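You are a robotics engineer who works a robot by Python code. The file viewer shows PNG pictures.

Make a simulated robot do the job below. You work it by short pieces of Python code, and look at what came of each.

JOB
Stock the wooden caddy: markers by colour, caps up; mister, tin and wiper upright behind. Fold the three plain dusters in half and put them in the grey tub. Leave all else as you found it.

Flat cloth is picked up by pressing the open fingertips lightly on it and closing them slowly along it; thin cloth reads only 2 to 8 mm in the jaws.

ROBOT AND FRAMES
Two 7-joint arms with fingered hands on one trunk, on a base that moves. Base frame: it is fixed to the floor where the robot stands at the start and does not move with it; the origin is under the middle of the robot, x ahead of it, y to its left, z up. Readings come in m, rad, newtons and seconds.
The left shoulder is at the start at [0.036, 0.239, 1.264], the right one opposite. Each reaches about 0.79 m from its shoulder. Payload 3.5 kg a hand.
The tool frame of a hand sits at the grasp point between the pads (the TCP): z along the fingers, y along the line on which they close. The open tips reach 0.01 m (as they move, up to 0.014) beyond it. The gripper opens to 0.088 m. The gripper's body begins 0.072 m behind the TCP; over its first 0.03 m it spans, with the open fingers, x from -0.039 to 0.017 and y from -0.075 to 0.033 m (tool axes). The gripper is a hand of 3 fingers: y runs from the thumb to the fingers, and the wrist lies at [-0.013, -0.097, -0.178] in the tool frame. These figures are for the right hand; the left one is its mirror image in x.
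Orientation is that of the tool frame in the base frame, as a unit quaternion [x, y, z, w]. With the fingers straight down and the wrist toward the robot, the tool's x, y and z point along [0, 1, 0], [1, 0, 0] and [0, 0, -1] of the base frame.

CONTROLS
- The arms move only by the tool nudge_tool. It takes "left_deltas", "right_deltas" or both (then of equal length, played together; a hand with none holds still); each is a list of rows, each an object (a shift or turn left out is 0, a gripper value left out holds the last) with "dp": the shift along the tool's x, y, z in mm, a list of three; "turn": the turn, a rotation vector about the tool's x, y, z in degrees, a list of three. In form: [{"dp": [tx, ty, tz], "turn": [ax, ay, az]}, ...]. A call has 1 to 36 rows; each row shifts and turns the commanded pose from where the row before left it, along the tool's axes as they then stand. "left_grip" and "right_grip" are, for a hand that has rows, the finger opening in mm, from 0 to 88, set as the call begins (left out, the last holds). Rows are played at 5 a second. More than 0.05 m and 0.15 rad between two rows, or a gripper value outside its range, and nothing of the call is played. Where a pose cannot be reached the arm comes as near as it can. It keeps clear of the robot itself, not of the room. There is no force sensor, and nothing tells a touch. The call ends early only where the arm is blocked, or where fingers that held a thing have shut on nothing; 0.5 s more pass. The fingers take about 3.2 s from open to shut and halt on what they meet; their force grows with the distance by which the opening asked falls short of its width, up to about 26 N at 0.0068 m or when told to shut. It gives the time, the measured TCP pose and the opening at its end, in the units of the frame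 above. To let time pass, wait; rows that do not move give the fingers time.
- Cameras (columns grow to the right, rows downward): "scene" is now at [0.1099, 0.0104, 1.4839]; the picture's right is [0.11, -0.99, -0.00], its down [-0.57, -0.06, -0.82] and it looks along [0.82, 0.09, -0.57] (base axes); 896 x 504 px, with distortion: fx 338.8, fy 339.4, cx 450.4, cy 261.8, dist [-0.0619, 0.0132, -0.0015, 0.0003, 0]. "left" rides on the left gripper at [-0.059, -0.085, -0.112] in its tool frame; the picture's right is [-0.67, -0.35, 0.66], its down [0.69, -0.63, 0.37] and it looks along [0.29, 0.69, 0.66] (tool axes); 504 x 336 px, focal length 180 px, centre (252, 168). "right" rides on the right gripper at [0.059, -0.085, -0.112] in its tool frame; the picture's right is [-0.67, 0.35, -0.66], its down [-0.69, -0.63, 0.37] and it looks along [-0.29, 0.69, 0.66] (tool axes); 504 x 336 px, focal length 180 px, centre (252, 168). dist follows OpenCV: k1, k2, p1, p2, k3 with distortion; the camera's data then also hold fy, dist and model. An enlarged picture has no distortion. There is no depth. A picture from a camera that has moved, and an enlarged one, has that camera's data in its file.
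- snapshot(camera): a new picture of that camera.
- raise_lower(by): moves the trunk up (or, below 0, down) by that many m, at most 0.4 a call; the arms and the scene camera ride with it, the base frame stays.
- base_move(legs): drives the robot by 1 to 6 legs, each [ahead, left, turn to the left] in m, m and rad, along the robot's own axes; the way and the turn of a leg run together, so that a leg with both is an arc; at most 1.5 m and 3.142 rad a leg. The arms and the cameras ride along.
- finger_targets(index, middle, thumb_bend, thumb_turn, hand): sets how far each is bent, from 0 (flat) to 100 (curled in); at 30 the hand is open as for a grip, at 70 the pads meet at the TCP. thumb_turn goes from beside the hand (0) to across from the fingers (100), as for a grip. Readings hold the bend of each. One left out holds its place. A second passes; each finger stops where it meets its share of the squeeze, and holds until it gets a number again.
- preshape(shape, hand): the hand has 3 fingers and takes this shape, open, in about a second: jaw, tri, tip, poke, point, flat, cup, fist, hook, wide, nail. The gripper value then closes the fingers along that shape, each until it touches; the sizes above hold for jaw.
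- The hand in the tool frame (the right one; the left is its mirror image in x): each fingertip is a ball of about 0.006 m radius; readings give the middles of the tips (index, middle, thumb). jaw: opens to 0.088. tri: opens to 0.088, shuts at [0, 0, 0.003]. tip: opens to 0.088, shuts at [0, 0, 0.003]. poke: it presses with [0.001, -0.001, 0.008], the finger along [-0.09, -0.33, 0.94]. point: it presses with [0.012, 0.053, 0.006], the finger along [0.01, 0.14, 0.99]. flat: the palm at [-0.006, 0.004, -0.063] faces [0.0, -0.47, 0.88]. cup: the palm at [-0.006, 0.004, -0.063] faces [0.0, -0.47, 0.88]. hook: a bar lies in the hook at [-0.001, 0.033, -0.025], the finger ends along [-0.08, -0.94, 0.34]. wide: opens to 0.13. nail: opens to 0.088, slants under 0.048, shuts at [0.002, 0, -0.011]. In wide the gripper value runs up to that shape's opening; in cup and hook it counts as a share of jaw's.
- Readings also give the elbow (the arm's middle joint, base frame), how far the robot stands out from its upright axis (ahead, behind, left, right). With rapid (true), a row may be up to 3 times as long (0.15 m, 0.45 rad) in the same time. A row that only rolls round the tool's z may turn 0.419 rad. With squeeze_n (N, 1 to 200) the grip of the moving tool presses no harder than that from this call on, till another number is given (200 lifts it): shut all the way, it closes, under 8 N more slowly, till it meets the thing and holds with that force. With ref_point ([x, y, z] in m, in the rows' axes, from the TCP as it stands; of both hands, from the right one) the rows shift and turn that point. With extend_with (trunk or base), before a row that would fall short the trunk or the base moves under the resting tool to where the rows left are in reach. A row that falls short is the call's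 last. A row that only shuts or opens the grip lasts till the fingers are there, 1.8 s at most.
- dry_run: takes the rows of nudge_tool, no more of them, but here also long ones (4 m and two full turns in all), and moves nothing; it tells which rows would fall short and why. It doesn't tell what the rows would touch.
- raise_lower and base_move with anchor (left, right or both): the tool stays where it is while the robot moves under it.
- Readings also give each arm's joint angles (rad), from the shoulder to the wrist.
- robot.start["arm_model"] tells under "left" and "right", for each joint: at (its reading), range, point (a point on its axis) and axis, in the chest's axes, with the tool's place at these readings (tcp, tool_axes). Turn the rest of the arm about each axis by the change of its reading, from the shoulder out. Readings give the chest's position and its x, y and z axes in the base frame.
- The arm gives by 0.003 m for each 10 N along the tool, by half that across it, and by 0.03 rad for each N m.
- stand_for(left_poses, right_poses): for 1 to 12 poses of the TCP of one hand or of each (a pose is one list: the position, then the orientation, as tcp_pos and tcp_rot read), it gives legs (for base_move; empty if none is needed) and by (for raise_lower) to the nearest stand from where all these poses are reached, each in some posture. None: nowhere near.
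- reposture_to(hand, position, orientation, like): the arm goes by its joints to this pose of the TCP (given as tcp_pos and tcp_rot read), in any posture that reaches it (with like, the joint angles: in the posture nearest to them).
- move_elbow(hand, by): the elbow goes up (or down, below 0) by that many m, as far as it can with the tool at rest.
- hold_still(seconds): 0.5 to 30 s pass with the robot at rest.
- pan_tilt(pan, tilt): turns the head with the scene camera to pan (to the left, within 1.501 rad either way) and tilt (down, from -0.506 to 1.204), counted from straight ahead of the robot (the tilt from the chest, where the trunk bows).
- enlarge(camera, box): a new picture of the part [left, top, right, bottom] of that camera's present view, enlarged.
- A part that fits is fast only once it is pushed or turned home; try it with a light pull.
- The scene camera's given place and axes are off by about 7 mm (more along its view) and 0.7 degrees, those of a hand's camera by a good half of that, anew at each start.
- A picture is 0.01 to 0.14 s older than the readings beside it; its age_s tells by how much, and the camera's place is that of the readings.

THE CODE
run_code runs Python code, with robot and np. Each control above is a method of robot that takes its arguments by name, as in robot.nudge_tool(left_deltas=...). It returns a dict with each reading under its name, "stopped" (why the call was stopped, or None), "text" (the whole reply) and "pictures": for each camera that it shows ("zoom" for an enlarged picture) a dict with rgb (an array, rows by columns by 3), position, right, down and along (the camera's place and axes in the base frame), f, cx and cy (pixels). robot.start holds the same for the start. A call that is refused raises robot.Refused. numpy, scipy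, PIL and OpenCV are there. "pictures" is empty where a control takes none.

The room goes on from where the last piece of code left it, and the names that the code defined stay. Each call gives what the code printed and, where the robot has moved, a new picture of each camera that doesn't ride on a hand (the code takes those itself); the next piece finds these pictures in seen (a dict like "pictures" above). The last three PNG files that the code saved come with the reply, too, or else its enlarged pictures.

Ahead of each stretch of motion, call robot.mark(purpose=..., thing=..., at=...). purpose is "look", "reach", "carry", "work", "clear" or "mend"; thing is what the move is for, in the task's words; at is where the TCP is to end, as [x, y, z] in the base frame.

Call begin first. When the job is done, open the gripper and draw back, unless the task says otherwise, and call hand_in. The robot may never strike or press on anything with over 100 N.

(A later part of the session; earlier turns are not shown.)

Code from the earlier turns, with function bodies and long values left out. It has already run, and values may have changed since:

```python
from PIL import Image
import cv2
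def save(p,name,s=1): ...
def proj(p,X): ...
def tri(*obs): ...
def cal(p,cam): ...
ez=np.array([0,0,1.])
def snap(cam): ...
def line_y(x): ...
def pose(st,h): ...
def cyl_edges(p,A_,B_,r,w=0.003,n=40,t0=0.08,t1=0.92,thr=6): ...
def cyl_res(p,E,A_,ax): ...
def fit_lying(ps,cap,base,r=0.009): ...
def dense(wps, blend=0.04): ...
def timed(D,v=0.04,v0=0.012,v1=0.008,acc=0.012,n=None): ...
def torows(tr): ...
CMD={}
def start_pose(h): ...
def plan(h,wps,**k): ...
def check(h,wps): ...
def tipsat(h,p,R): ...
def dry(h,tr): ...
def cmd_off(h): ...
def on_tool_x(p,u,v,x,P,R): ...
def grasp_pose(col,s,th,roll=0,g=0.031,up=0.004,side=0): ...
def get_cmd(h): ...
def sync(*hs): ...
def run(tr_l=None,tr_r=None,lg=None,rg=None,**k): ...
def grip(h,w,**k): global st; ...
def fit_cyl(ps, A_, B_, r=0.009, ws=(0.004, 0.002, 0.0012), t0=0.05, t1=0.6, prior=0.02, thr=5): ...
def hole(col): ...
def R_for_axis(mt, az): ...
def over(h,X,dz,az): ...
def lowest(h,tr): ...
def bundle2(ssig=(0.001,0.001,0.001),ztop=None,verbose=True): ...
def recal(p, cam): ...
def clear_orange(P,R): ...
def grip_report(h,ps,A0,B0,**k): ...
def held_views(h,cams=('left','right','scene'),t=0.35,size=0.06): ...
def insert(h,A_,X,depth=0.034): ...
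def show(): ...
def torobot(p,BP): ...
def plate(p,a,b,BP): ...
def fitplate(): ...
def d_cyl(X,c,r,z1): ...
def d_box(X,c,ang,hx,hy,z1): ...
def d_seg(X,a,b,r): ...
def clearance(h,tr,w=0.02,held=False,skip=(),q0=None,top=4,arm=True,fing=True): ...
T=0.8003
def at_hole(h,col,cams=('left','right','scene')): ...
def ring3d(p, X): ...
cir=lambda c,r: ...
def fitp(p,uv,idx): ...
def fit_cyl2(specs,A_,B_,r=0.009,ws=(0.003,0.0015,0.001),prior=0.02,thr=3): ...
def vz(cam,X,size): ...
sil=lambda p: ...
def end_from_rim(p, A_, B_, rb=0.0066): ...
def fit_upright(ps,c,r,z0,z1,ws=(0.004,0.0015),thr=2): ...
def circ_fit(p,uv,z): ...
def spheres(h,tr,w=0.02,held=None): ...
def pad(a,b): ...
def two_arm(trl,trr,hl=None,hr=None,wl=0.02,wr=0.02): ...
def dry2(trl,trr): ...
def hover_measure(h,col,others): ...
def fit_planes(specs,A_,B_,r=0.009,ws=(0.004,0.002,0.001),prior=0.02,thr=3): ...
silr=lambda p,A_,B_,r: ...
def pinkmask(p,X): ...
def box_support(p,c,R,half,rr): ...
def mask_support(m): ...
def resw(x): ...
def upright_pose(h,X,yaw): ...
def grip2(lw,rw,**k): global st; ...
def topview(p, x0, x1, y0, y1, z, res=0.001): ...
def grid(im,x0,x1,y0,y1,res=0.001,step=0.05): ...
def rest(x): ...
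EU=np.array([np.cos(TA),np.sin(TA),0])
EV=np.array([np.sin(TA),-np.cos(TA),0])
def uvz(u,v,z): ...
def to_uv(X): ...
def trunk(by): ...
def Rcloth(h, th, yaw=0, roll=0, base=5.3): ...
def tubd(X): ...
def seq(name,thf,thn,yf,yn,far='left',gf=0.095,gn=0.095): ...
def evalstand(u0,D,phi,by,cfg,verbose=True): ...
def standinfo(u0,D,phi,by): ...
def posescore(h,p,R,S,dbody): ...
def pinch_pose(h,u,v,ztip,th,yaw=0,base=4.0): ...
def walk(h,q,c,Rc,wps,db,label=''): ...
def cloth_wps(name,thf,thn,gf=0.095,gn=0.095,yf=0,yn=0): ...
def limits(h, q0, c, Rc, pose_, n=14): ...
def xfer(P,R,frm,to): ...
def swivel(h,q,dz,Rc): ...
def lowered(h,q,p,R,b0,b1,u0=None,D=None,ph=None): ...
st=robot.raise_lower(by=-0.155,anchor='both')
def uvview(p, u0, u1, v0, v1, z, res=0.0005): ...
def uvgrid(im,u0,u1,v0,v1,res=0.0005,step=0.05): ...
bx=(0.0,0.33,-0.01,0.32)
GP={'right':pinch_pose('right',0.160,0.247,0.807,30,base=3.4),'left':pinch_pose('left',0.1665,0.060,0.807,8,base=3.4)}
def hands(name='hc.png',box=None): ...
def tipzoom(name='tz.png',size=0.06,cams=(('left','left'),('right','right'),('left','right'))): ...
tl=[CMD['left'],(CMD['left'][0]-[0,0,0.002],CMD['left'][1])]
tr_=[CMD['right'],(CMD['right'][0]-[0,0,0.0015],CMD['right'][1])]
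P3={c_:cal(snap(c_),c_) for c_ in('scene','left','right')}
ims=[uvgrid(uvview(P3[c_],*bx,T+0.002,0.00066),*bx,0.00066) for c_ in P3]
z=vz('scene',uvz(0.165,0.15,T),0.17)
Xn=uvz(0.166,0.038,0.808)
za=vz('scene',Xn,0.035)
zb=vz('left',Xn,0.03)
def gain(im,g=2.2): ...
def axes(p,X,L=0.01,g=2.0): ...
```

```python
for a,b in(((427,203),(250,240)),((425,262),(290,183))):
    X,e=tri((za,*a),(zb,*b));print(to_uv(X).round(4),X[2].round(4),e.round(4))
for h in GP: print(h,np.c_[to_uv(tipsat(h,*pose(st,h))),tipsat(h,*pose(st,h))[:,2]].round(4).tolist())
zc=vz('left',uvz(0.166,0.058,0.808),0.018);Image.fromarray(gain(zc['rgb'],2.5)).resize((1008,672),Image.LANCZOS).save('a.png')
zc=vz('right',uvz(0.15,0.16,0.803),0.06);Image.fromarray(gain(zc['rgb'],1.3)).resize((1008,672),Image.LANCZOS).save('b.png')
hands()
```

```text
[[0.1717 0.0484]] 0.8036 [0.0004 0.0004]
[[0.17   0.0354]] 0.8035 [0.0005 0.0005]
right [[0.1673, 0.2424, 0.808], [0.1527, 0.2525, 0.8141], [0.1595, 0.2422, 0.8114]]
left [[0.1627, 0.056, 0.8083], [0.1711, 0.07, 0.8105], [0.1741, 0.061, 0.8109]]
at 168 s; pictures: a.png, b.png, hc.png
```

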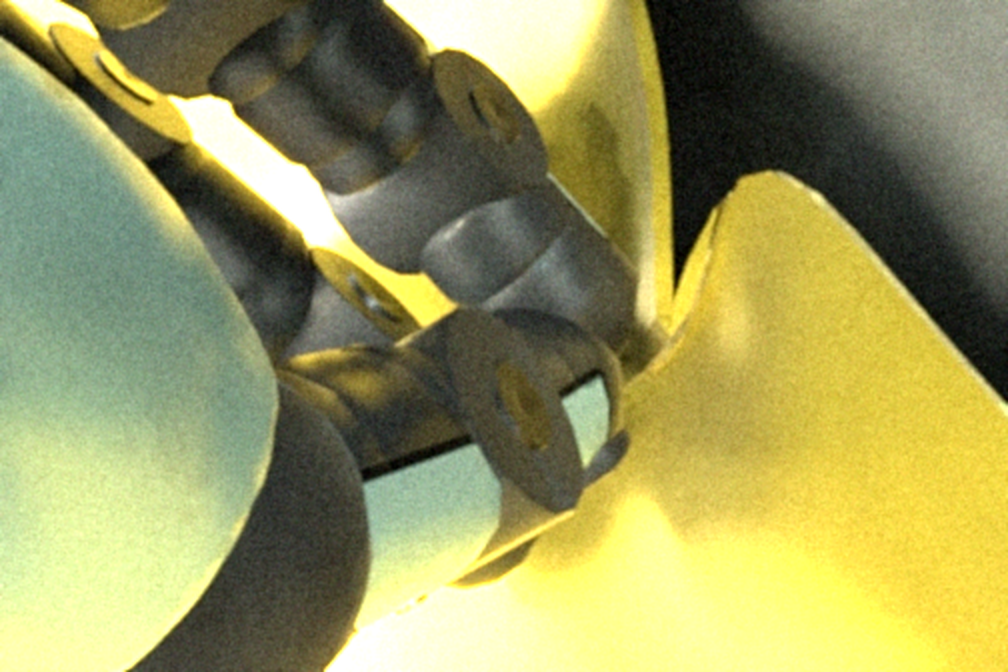

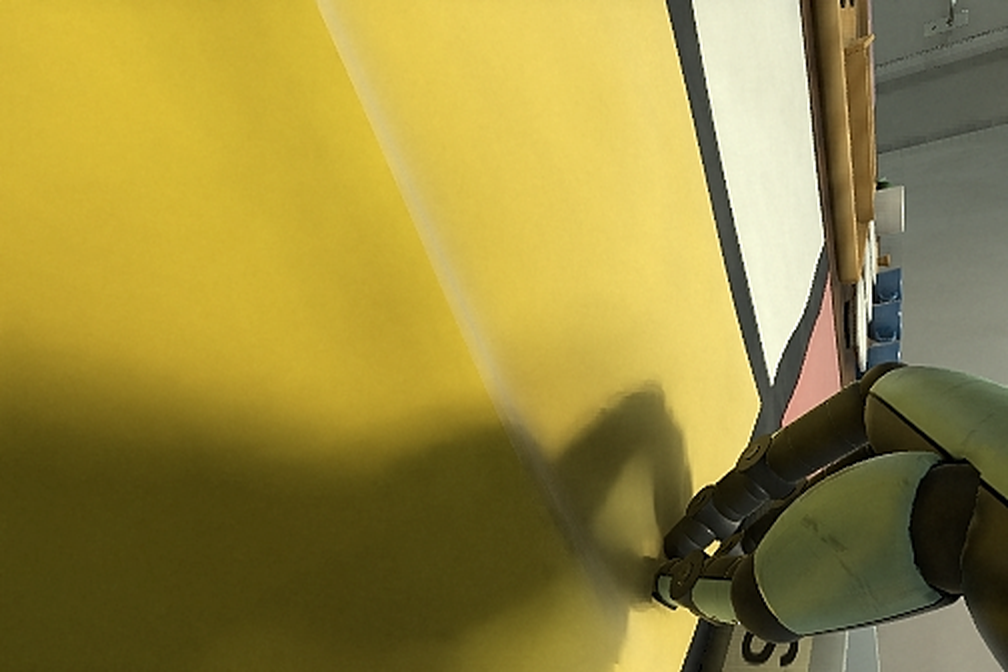

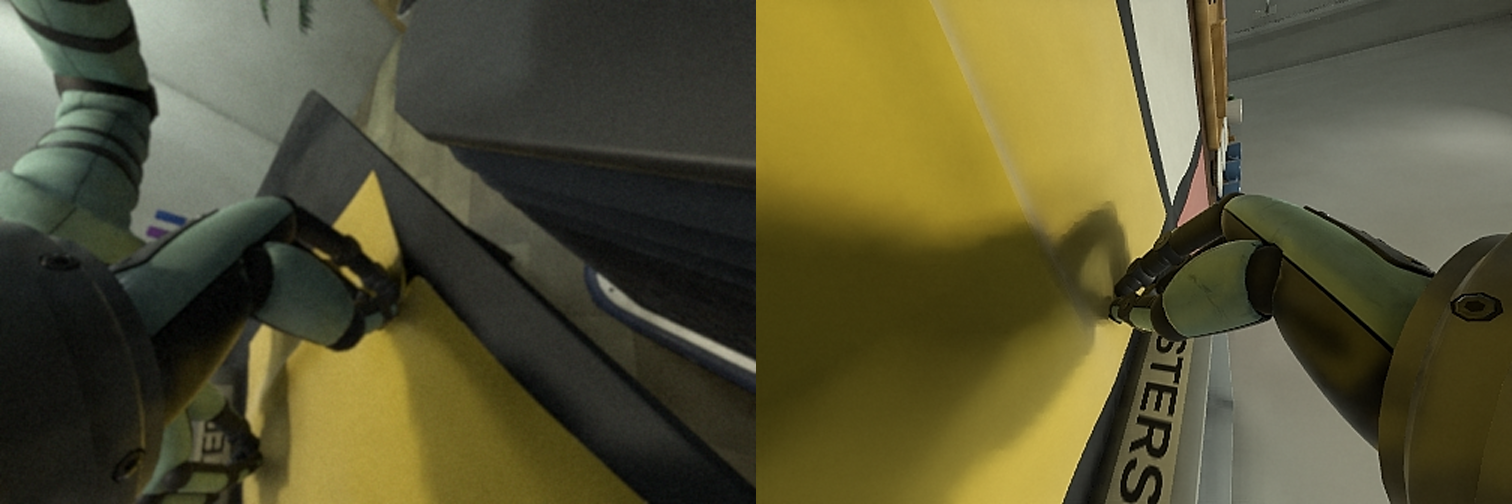

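```python
GR=pinch_pose('right',0.159,0.246,0.807,8,base=3.4)
trr=plan('right',[(CMD['right'][0]+[0,0,0.02],CMD['right'][1]),(GR[0]+[0,0,0.022],GR[1])],blend=0.01)
trl=plan('left',[(CMD['left'][0]+[0,0,0.018],CMD['left'][1])],n=len(trr)-1)
clearance('right',trr,0.05);two_arm(trl,trr,wr=0.05)
if dry2(trl,trr):
    robot.mark(purpose='mend',thing='yellow duster',at=[float(x) for x in trr[-1][0]])
    run(trl,trr,rg=50);print(st['left_fingertips'],st['left_bend']);tipzoom(size=0.05)
```

```text
right rows 7 ikerr 0.000 marg 0.23 [('table', -4, 'ttip', 0), ('tub', 28, 'mtip', 0), ('m_red', 78, 'fore', 7), ('m_green', 96, 'fore', 7)]
arm-arm mm 67 row 0 of 7
t 169.6 rows 7 stopped None chest [1.0076, 0.4925, 1.0856]
  left [1.0261 0.2361 0.8276] err mm [ 1.  -1.  -0.5] deg [ 0.07  0.08 -0.01] w 0.0 elb [1.412, 0.261, 1.043] q [1.531, 0.654, -1.47, 2.295, 1.257, -0.955, 0.478]
  right [1.0359 0.0533 0.8352] err mm [-0.   2.5  3.3] deg [-0.09 -0.13 -0.17] w 0.049 elb [0.654, 0.101, 1.077] q [1.363, 1.22, -1.311, 2.124, 1.527, -0.777, 0.117]
  ! ["left joints allow a turn about the tool's z of: [4.538, -1.396]", "right joints allow a turn about the tool's z of: [1.745, -4.363]"]
right cmd-meas mm [ 0.2  0.  -0.5] deg [0.07 0.12 0.15]
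[[-0.005, 0.003, 0.0028], [0.0097, 0.0022, 0.0027], [-0.0001, -0.0095, 0.0014]] [71.0, 71.0, 67.0, 100.0]
at 170 s; pictures: scene, tz.png
```

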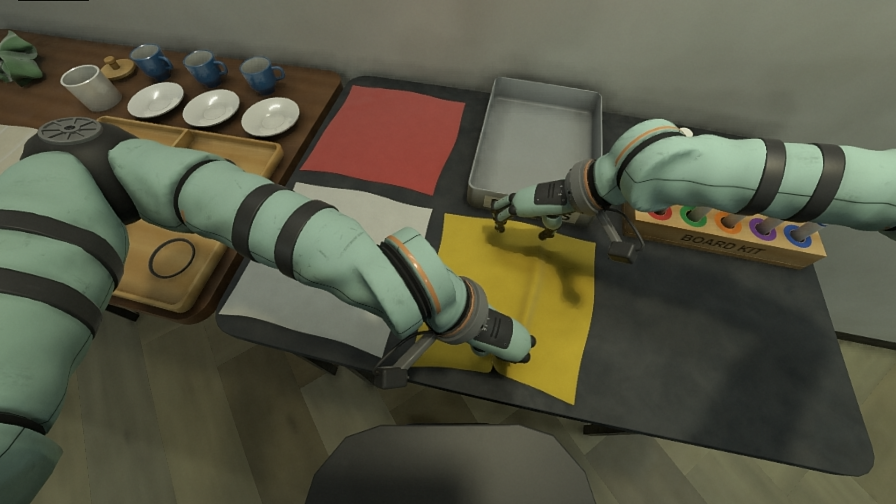

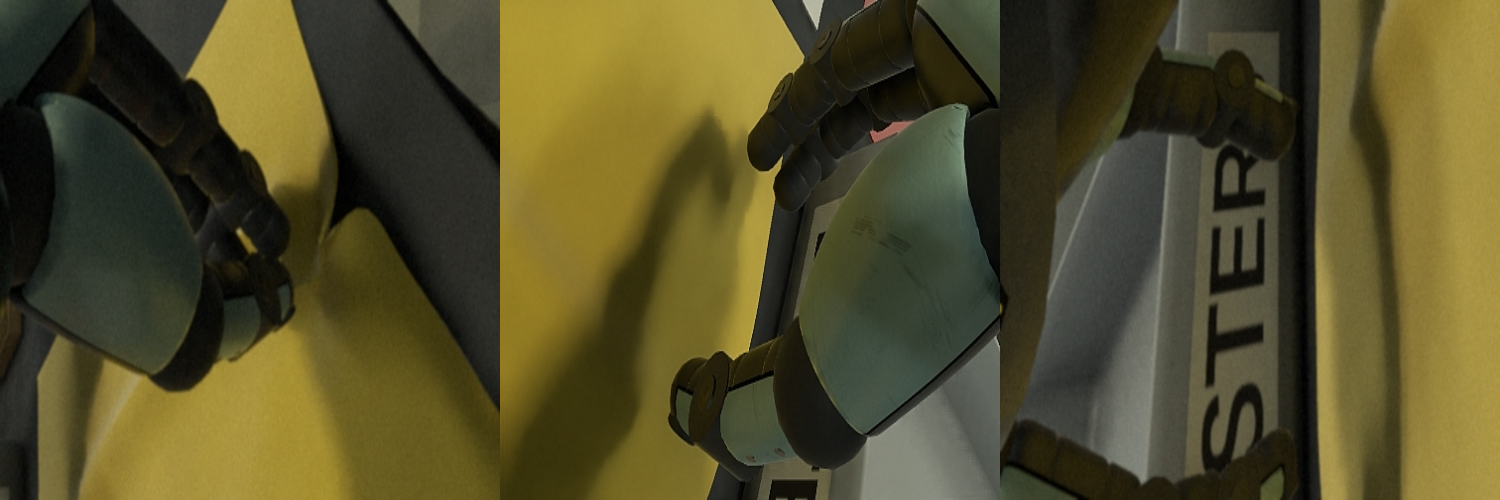

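```python
za=vz('scene',uvz(0.166,0.05,T),0.06);zb=vz('left',uvz(0.166,0.058,0.803),0.035)
Image.fromarray(gain(za['rgb'],1.3)).save('a.png');Image.fromarray(gain(zb['rgb'],1.7)).resize((1008,672),Image.LANCZOS).save('b.png')
P3={c_:cal(snap(c_),c_) for c_ in('scene','left','right')};P3['scene']=vz('scene',uvz(0.165,0.15,T),0.19)
ims=[uvgrid(uvview(P3[c_],*bx,T+0.002,0.00066),*bx,0.00066) for c_ in P3]
Image.fromarray(np.hstack(ims)).save('tv.png')
```

```text
at 170 s; pictures: a.png, b.png, tv.png
```

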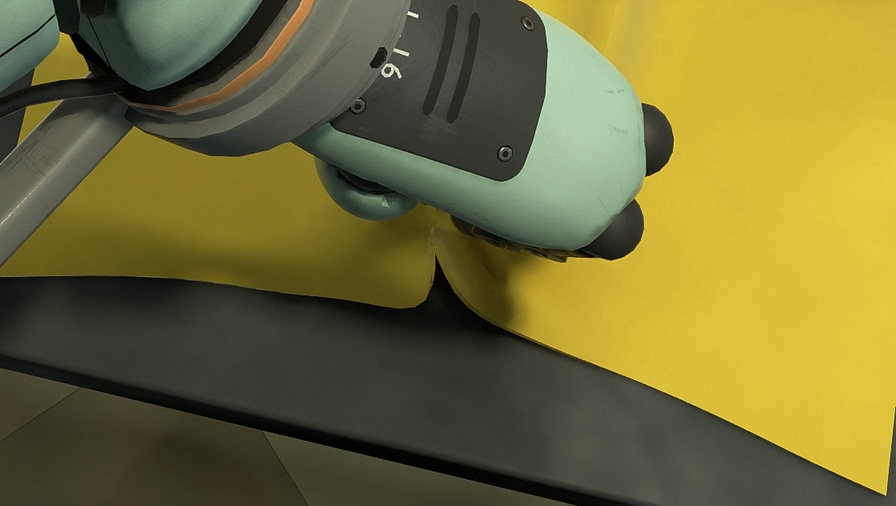

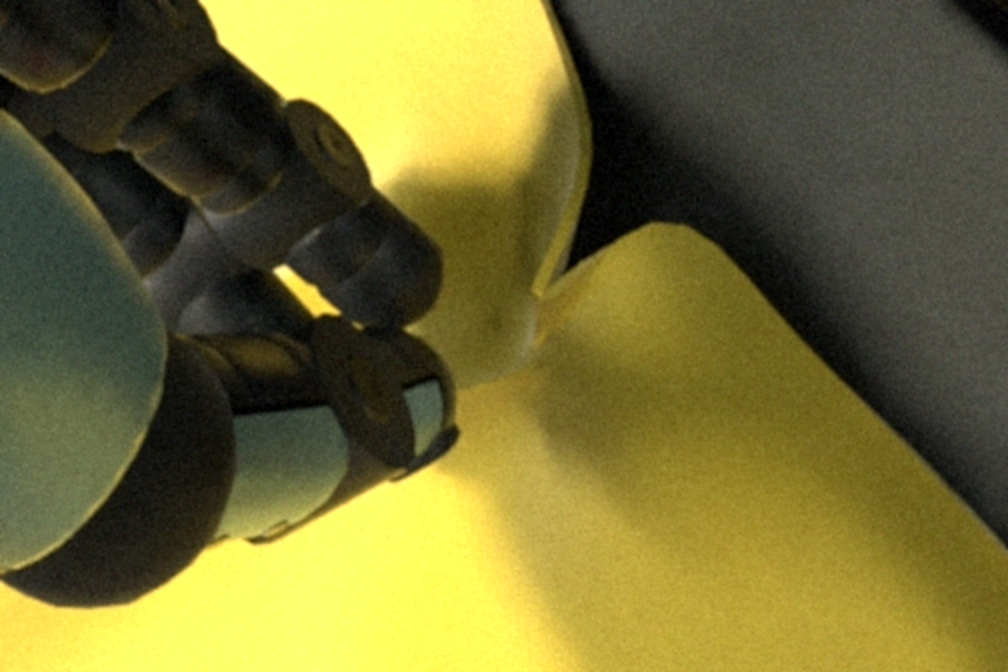

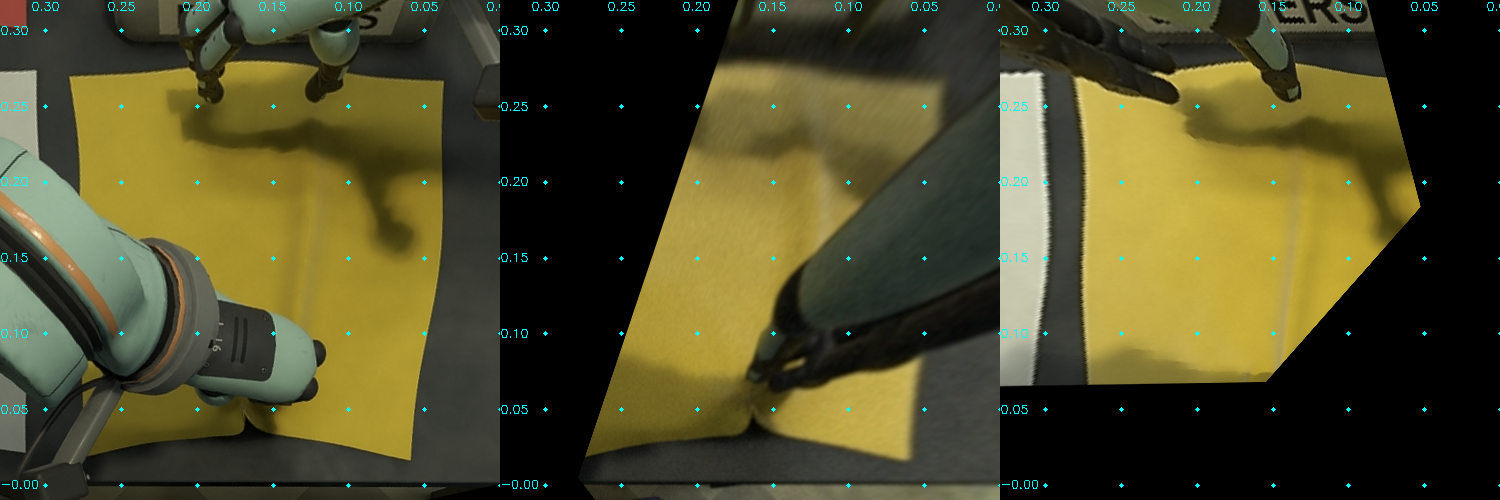

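```python
z=vz('scene',uvz(0.165,0.15,T),0.15)
g=np.asarray(z['rgb']).astype(float);L=g[...,0]+g[...,1]
hp=cv2.GaussianBlur(L,(0,0),1.5)-cv2.GaussianBlur(L,(0,0),15)
Image.fromarray(np.clip(128+hp*9,0,255).astype(np.uint8)).resize((1344,759)).save('a.png')
z2=vz('right',uvz(0.15,0.17,T),0.08);Image.fromarray(gain(z2['rgb'],1.1)).resize((1008,672),Image.LANCZOS).save('b.png')
z3=vz('left',uvz(0.15,0.2,T),0.08);Image.fromarray(gain(z3['rgb'],1.3)).resize((1008,672),Image.LANCZOS).save('c.png')
```

```text
at 170 s; pictures: a.png, b.png, c.png
```

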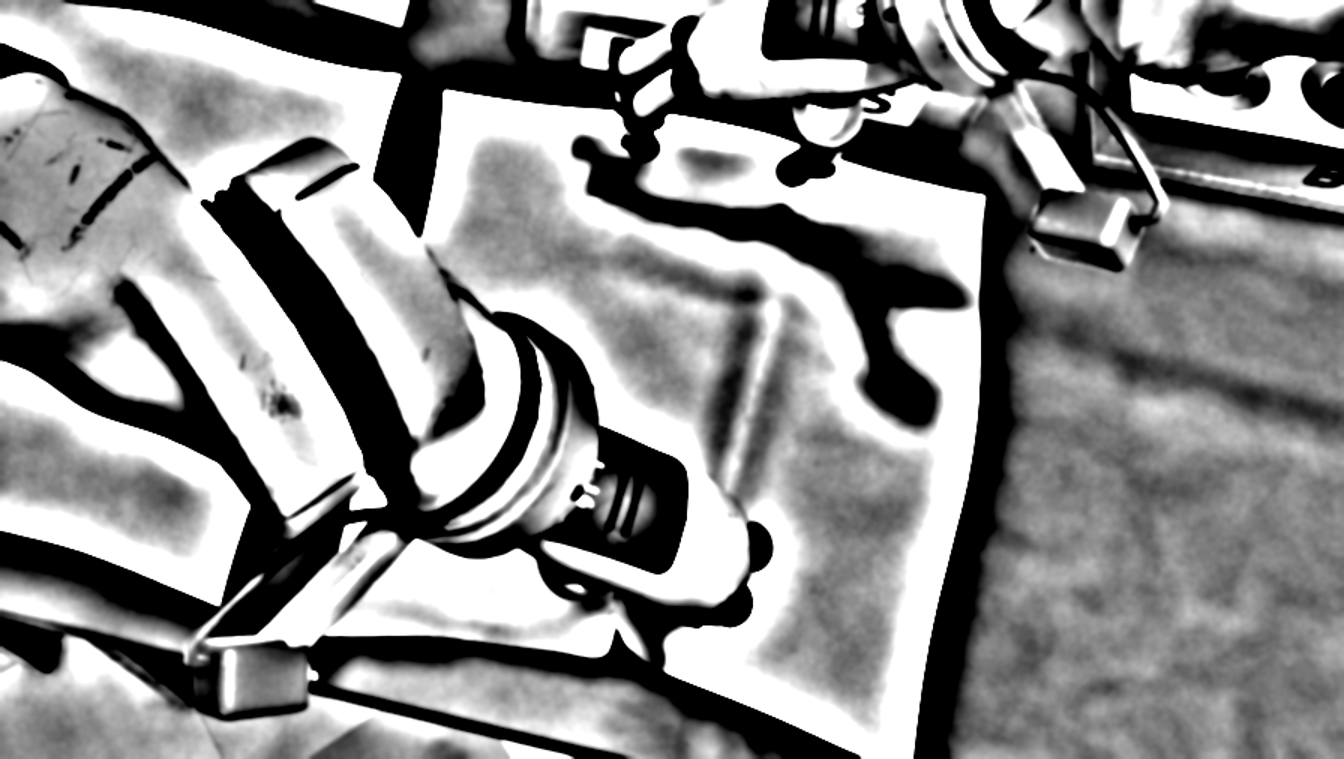

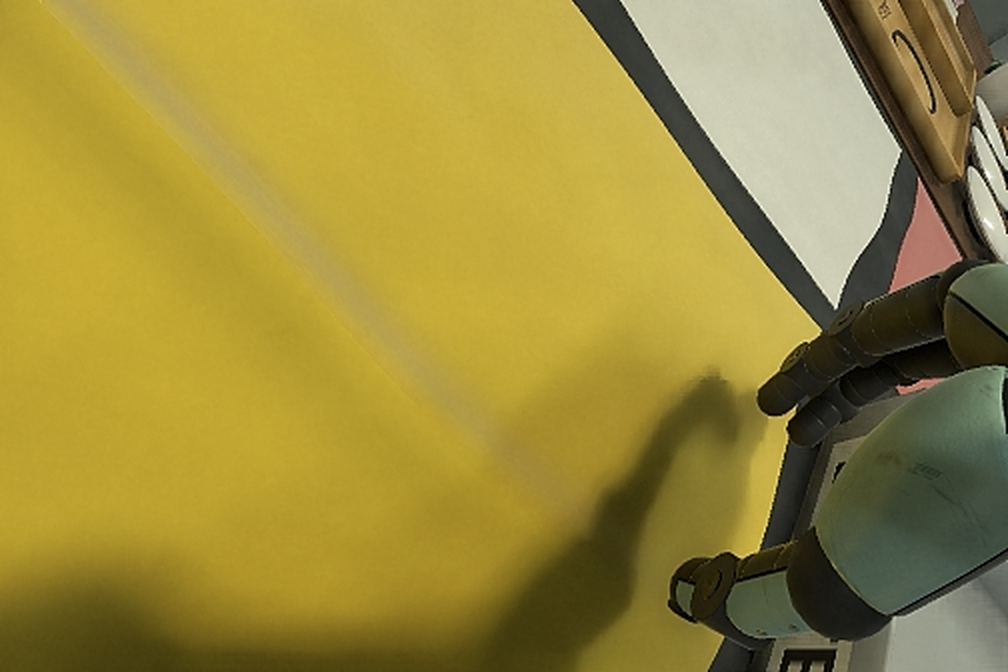

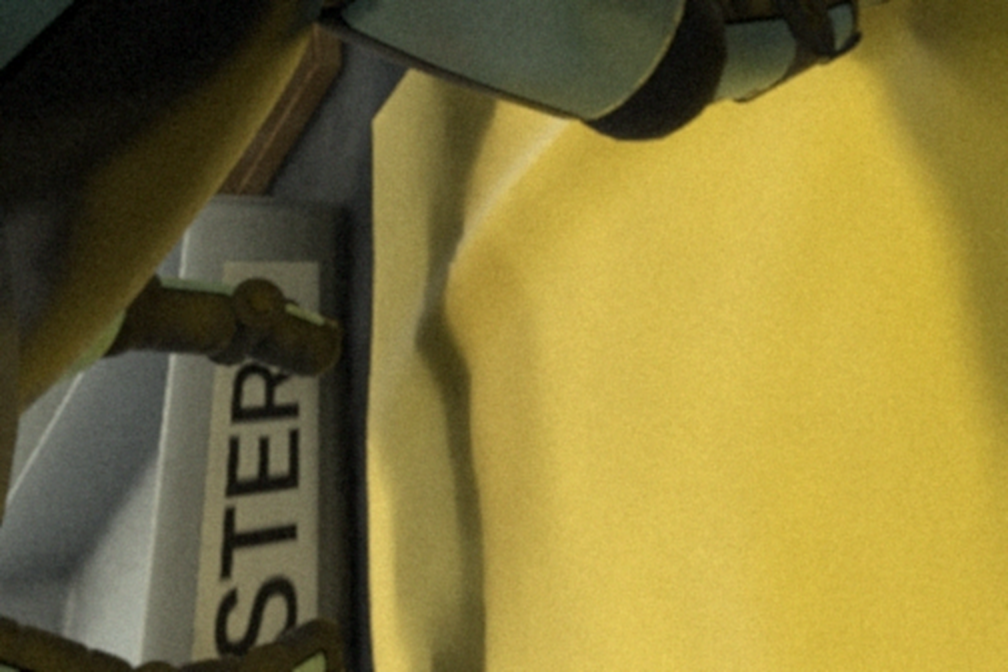

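```python
GL=pinch_pose('left',0.1665,0.062,0.8062,2,base=3.4)
GR=pinch_pose('right',0.159,0.246,0.8062,2,base=3.4)
trl=plan('left',[(GL[0]+[0,0,0.008],GL[1]),GL],v1=0.003,blend=0.005)
trr=plan('right',[(GR[0]+[0,0,0.02],GR[1])],n=len(trl)-1)
clearance('left',trl,0.088);clearance('right',trr,0.088);two_arm(trl,trr,wl=0.088,wr=0.088);print(len(trl))
if dry2(trl,trr):
    robot.mark(purpose='mend',thing='yellow duster',at=[float(x) for x in GL[0]])
    run(trl,trr,lg=12,rg=88)
    print(tipsat('left',*pose(st,'left')).round(4),st['left_fingertips'])
    grip2(88,88)
    print(tipsat('left',*pose(st,'left')).round(4))
def tv(bx,name='tv.png',z=T+0.002,res=0.00066):
    P3={c_:cal(snap(c_),c_) for c_ in('scene','left','right')};P3['scene']=vz('scene',uvz((bx[0]+bx[1])/2,(bx[2]+bx[3])/2,z),0.19)
    Image.fromarray(np.hstack([uvgrid(uvview(P3[c_],*bx,z,res),*bx,res) for c_ in P3])).save(name);return P3
P3=tv(bx)
```

```text
left rows 4 ikerr 0.000 marg 0.22 [('table', -2, 'ttip', 4), ('tray', 122, 'elbow', 4), ('tub', 196, 'flange', 4), ('caddy', 248, 'mDIP', 4)]
right rows 4 ikerr 0.000 marg 0.40 [('table', 18, 'ttip', 4), ('tub', 27, 'mDIP', 4), ('m_red', 66, 'fore', 4), ('m_green', 86, 'fore', 4)]
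arm-arm mm 106 row 0 of 4
5
t 170.9 rows 4 stopped None chest [1.0075, 0.493, 1.0858]
  left [1.0271 0.2335 0.8107] err mm [ 0.5 -1.   1.9] deg [-0.06  0.02  0.06] w 0.0122 elb [1.41, 0.26, 1.04] q [1.529, 0.642, -1.501, 2.204, 1.389, -0.878, 0.351]
  right [1.0352 0.0504 0.8291] err mm [-0.8 -0.1  0.3] deg [ 0.33 -0.05  0.12] w 0.088 elb [0.66, 0.098, 1.074] q [1.368, 1.196, -1.318, 2.028, 1.763, -0.792, -0.042]
  ! ["left joints allow a turn about the tool's z of: [4.538, -1.571]", "right joints allow a turn about the tool's z of: [1.745, -4.363]"]
[[1.014  0.2378 0.8079]
 [1.0155 0.2236 0.808 ]
 [1.0404 0.2332 0.8084]] [[-0.0052, 0.0127, 0.003], [0.0091, 0.0121, 0.0034], [0.001, -0.0133, 0.002]]
grip t 172.4 None
  left w 0.087 tips [[-0.0048, 0.0492, 0.0029], [0.0079, 0.0504, 0.003], [-0.0013, -0.0526, -0.0004]] off [ 0.4 -0.8 -0. ]
  right w 0.088 tips [[0.0051, 0.0487, 0.002], [-0.01, 0.0499, 0.0038], [-0.0002, -0.0501, 0.0004]] off [-0.6 -0.4  0.3]
[[0.9775 0.2354 0.807 ]
 [0.9771 0.2227 0.8073]
 [1.0794 0.2382 0.8078]]
at 172 s; pictures: scene, tv.png
```

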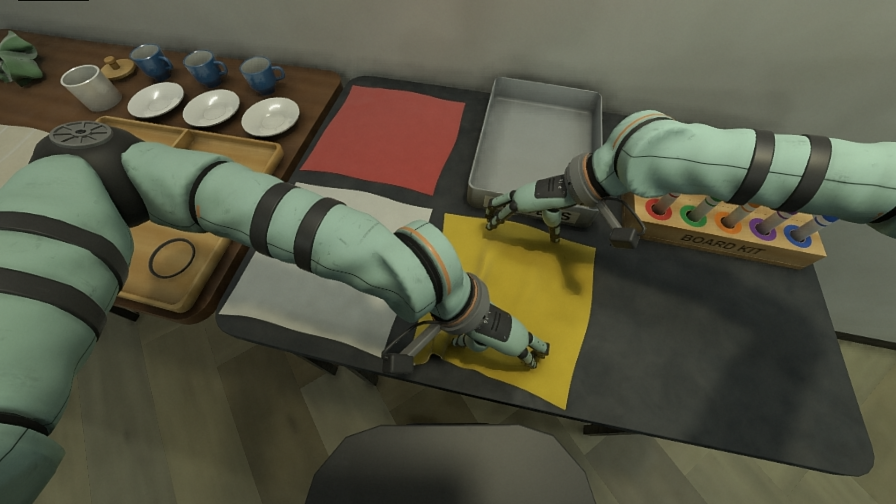

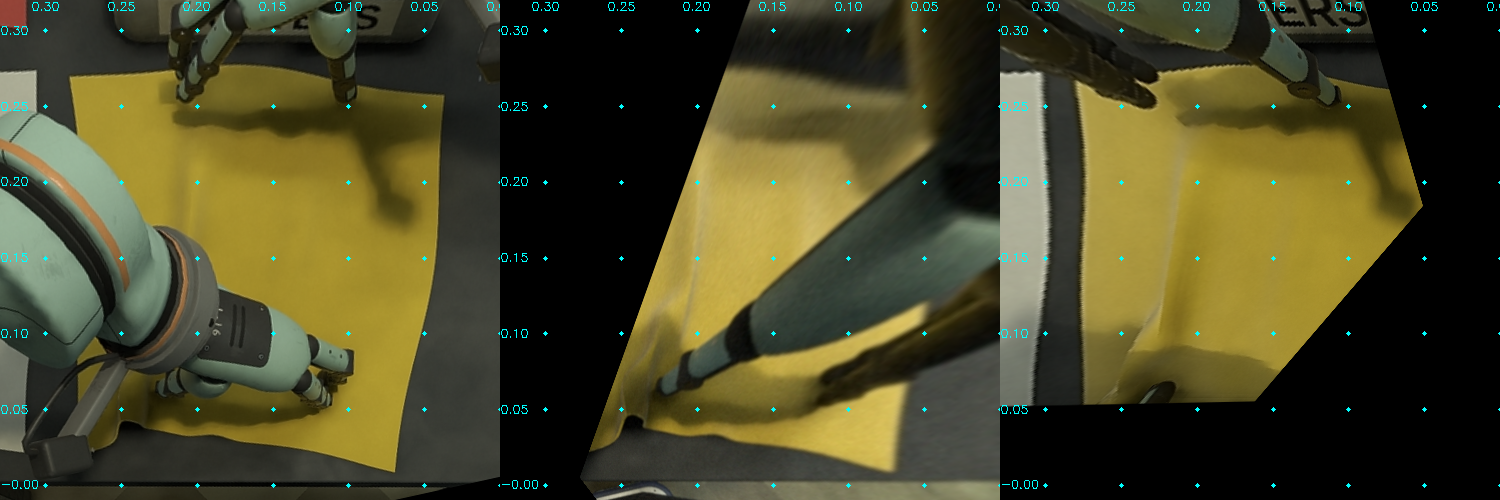

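```python
za=vz('scene',uvz(0.17,0.08,T),0.09);Image.fromarray(gain(za['rgb'],1.3)).resize((1344,759),Image.LANCZOS).save('a.png')
zb=vz('left',uvz(0.22,0.05,0.805),0.05);Image.fromarray(gain(zb['rgb'],1.5)).resize((1008,672),Image.LANCZOS).save('b.png')
hands()
```

```text
at 172 s; pictures: a.png, b.png, hc.png
```

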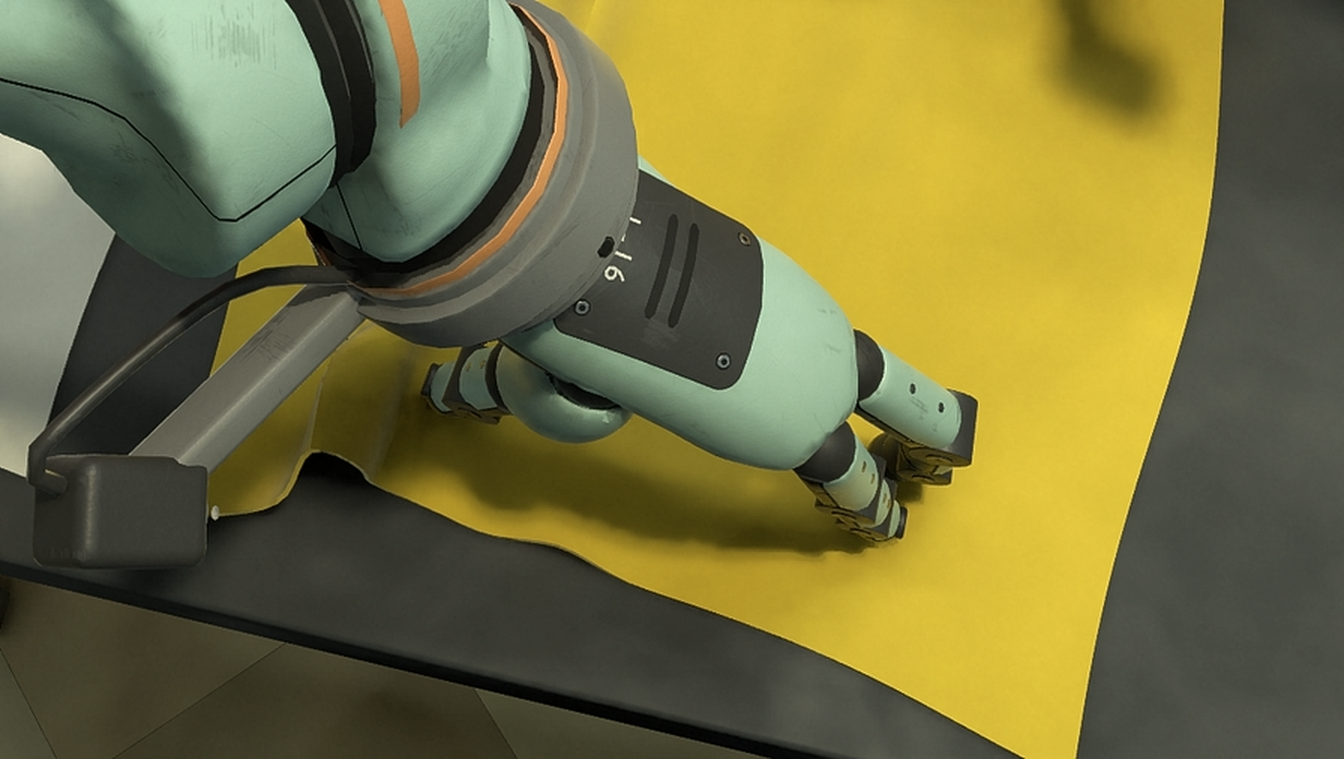

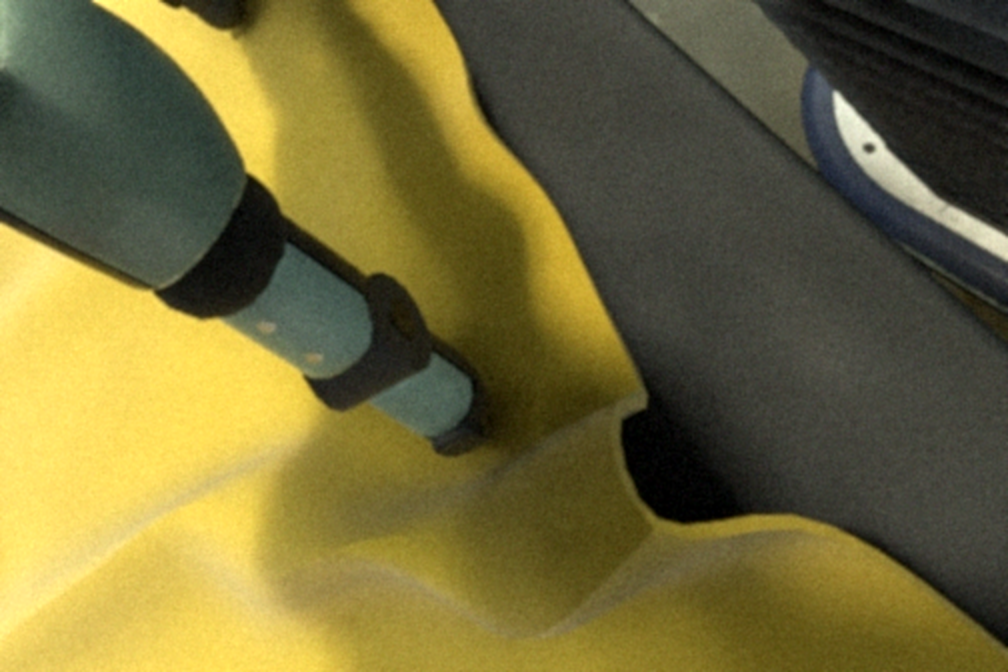

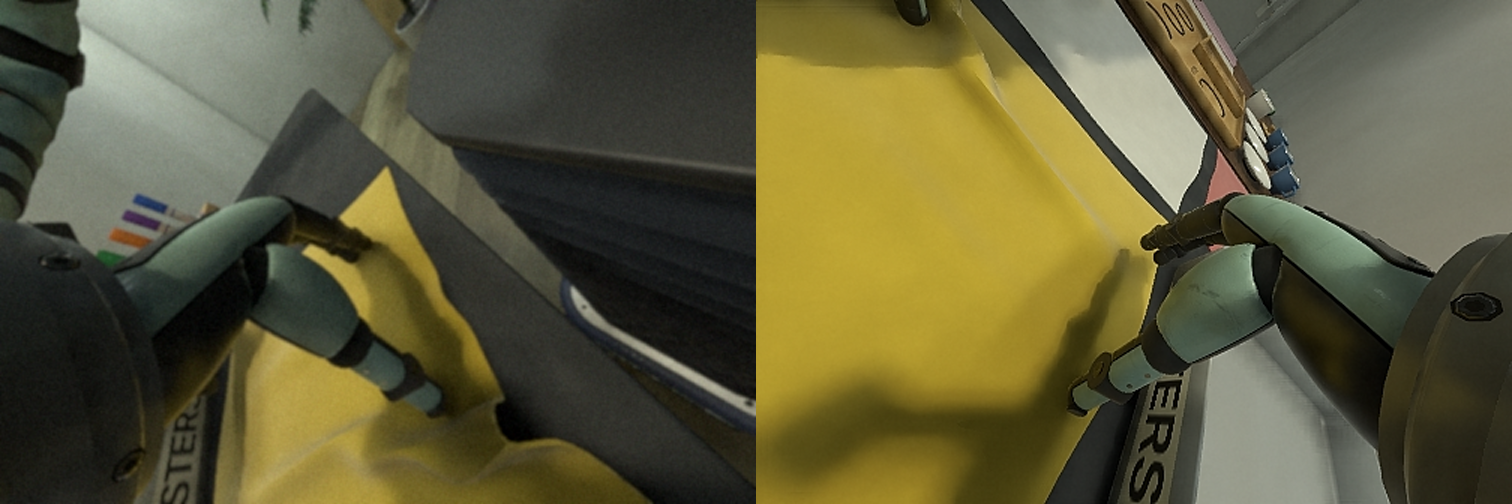

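```python
GR=pinch_pose('right',0.160,0.243,0.8057,2,base=3.4)
trr=plan('right',[GR],v1=0.003)
robot.mark(purpose='reach',thing='yellow duster',at=[float(x) for x in GR[0]])
run(None,trr)
def tinfo(h):
    X=tipsat(h,*pose(st,h));print(h,'t',st['time'],'w',st[h+'_width'],'bend',st[h+'_bend'],'tips uvz',np.c_[to_uv(X),X[:,2]].round(4).tolist(),'lag',((pose(st,h)[0]-CMD[h][0])*1000).round(1),st['stopped'])
tinfo('right')
robot.mark(purpose='work',thing='yellow duster',at=[float(x) for x in GR[0]])
st=robot.nudge_tool(right_deltas=[{'dp':[0,0,0]}]*3,right_grip=55,squeeze_n=6);tinfo('right')
tipzoom(size=0.07,cams=(('right','right'),('left','right'),('scene','right')))
```

```text
t 173.3 rows 3 stopped None chest [1.0078, 0.493, 1.0858]
  right [1.0369 0.0536 0.8096] err mm [ 0.2 -0.   1.3] deg [0.25 0.03 0.12] w 0.088 elb [0.663, 0.098, 1.062] q [1.332, 1.169, -1.33, 2.016, 1.696, -0.764, -0.033]
  ! ["right joints allow a turn about the tool's z of: [1.745, -4.189]"]
right t 173.3 w 0.088 bend [30.0, 30.0, 33.0, 97.0] tips uvz [[0.209, 0.2394, 0.8087], [0.2098, 0.2546, 0.8074], [0.1101, 0.2416, 0.8079]] lag [ 0.2 -0.   1.3] None
right t 175.1 w 0.0566 bend [47.0, 44.0, 43.0, 99.0] tips uvz [[0.1897, 0.2392, 0.8067], [0.1928, 0.253, 0.8082], [0.1215, 0.2426, 0.8081]] lag [-1.6 -0.1  2.2] None
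at 175 s; pictures: scene, tz.png
```

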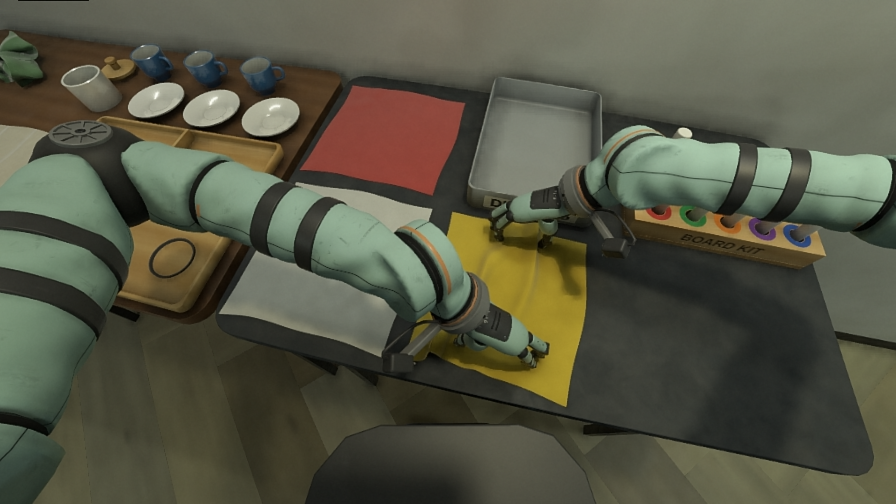

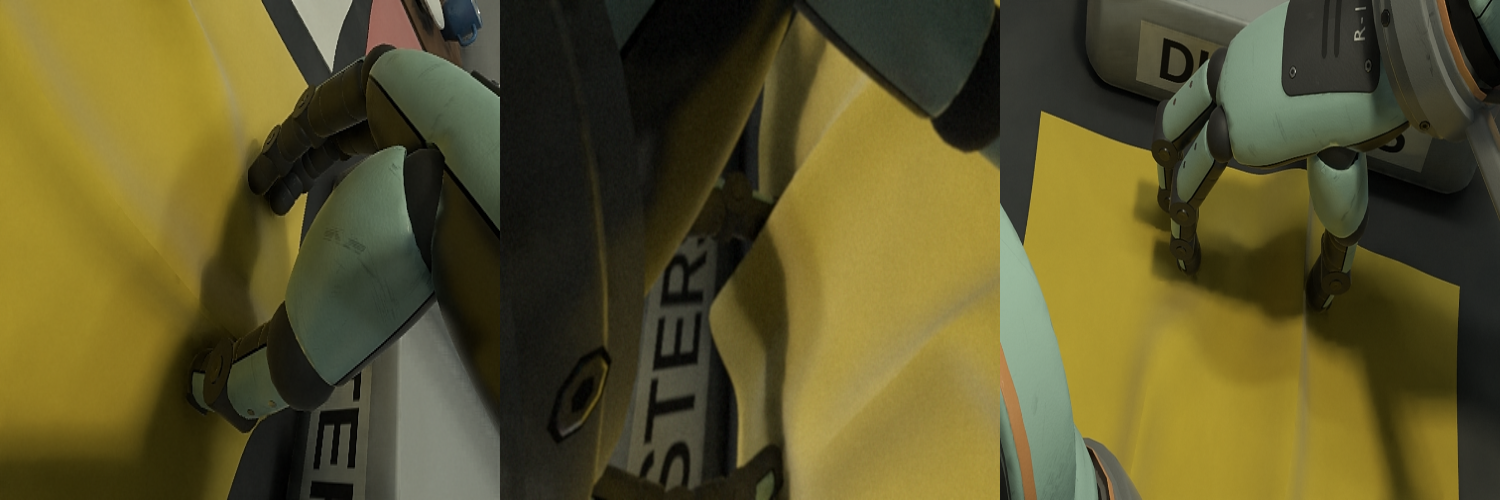

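```python
st=robot.nudge_tool(right_deltas=[{'dp':[0,0,0]}]*10,right_grip=15,squeeze_n=6);tinfo('right')
tipzoom(size=0.06,cams=(('right','right'),('left','right'),('scene','right')))
P3=tv(bx)
```

```text
right t 179.9 w 0.0339 bend [59.0, 56.0, 53.0, 100.0] tips uvz [[0.1769, 0.2389, 0.8082], [0.18, 0.2528, 0.808], [0.1332, 0.2429, 0.8084]] lag [-1.8 -0.   2.5] None
at 181 s; pictures: scene, tz.png, tv.png
```

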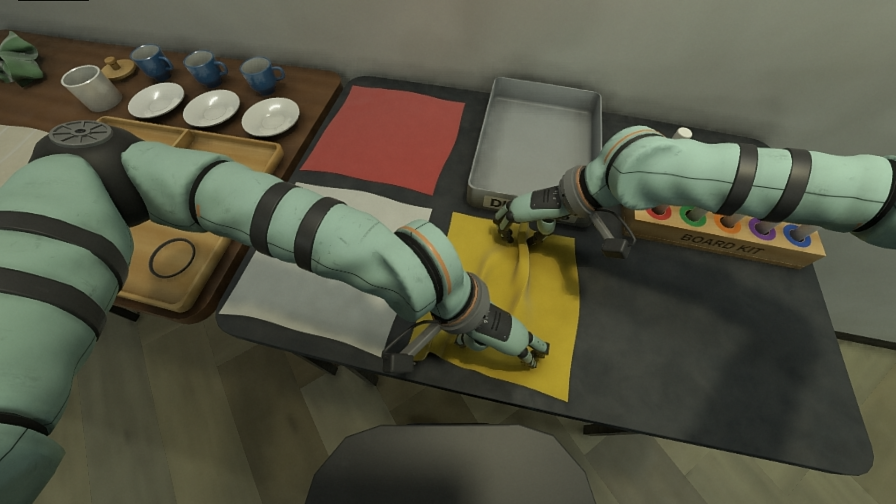

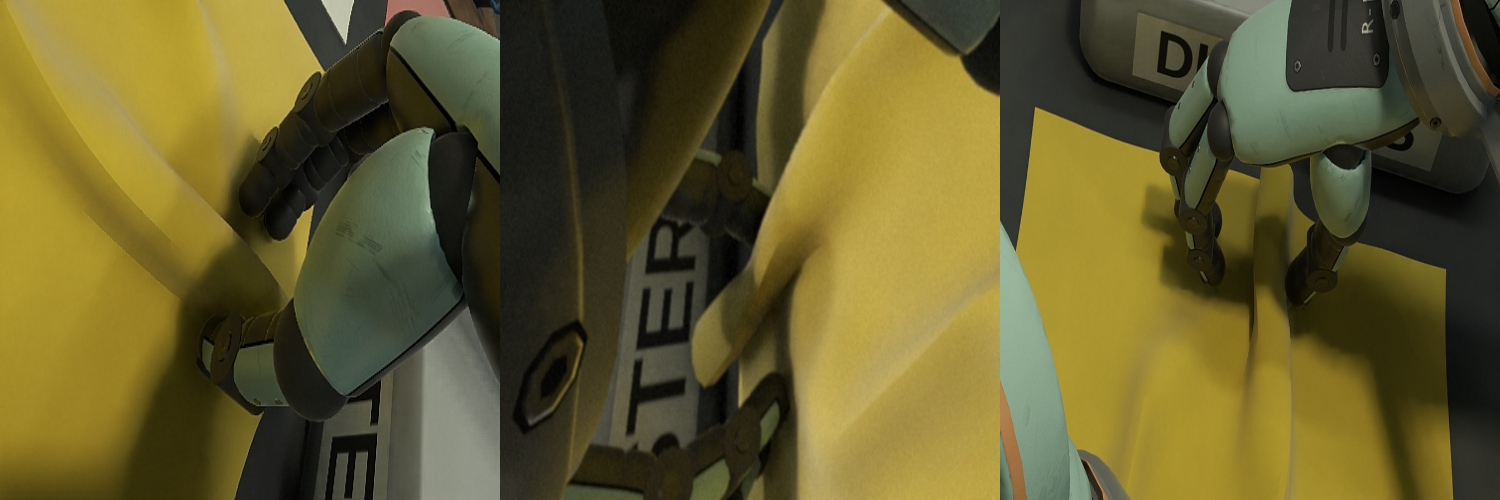

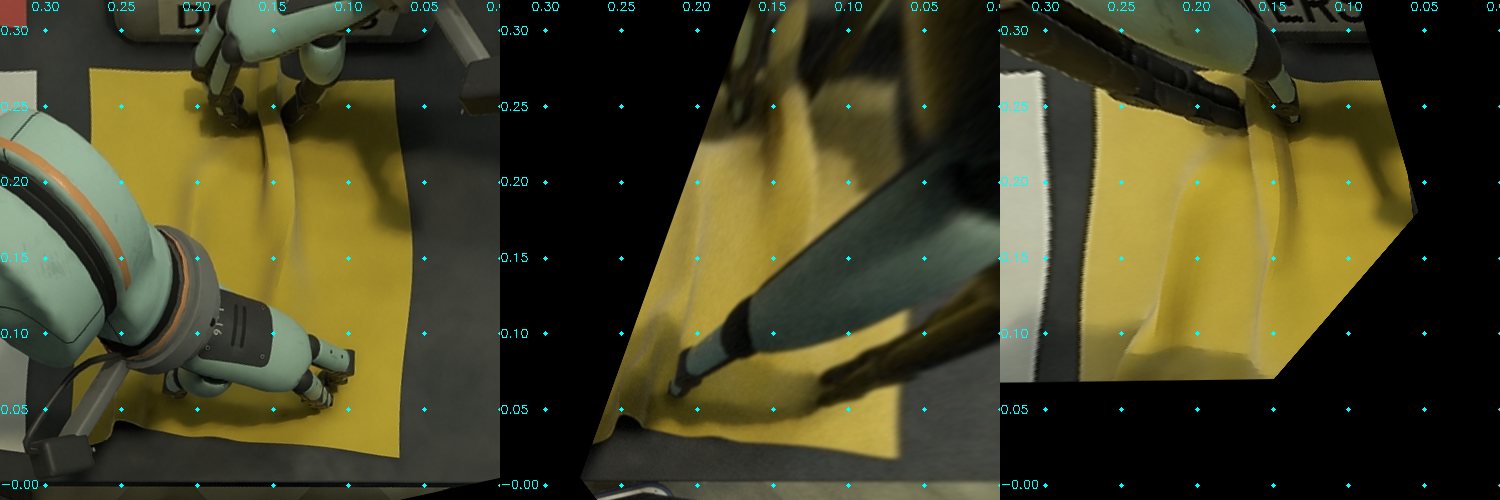

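```python
r=robot.snapshot(camera='scene');print(r.keys())
st=robot.hold_still(seconds=0.5);tinfo('right');tinfo('left');print(st['right_fingertips'],st['left_fingertips'])
z=vz('scene',uvz(0.165,0.15,T),0.17);b2=(0.02,0.32,0.0,0.31)
Image.fromarray(uvgrid(uvview(z,*b2,T+0.002,0.0003),*b2,0.0003,0.025)).save('tv.png')
```

```text
dict_keys(['stopped', 'text', 'taken', 'pictures'])
right t 183.7 w 0.0157 bend [68.0, 65.0, 63.0, 100.0] tips uvz [[0.1689, 0.2396, 0.808], [0.172, 0.2528, 0.8088], [0.1473, 0.2429, 0.8084]] lag [-1.1 -0.1  2.1] None
left t 183.7 w 0.0768 bend [31.0, 30.0, 38.0, 97.0] tips uvz [[0.1175, 0.0561, 0.8071], [0.1159, 0.0688, 0.8075], [0.2133, 0.0627, 0.8073]] lag [ 0.  -0.6  0.3] None
[[0.0037, 0.0099, 0.0025], [-0.0094, 0.0134, 0.0022], [-0.0003, -0.0116, 0.0017]] [[-0.0048, 0.0492, 0.0029], [0.0079, 0.0504, 0.003], [-0.0013, -0.0468, 0.0007]]
at 184 s; pictures: scene, tv.png
```

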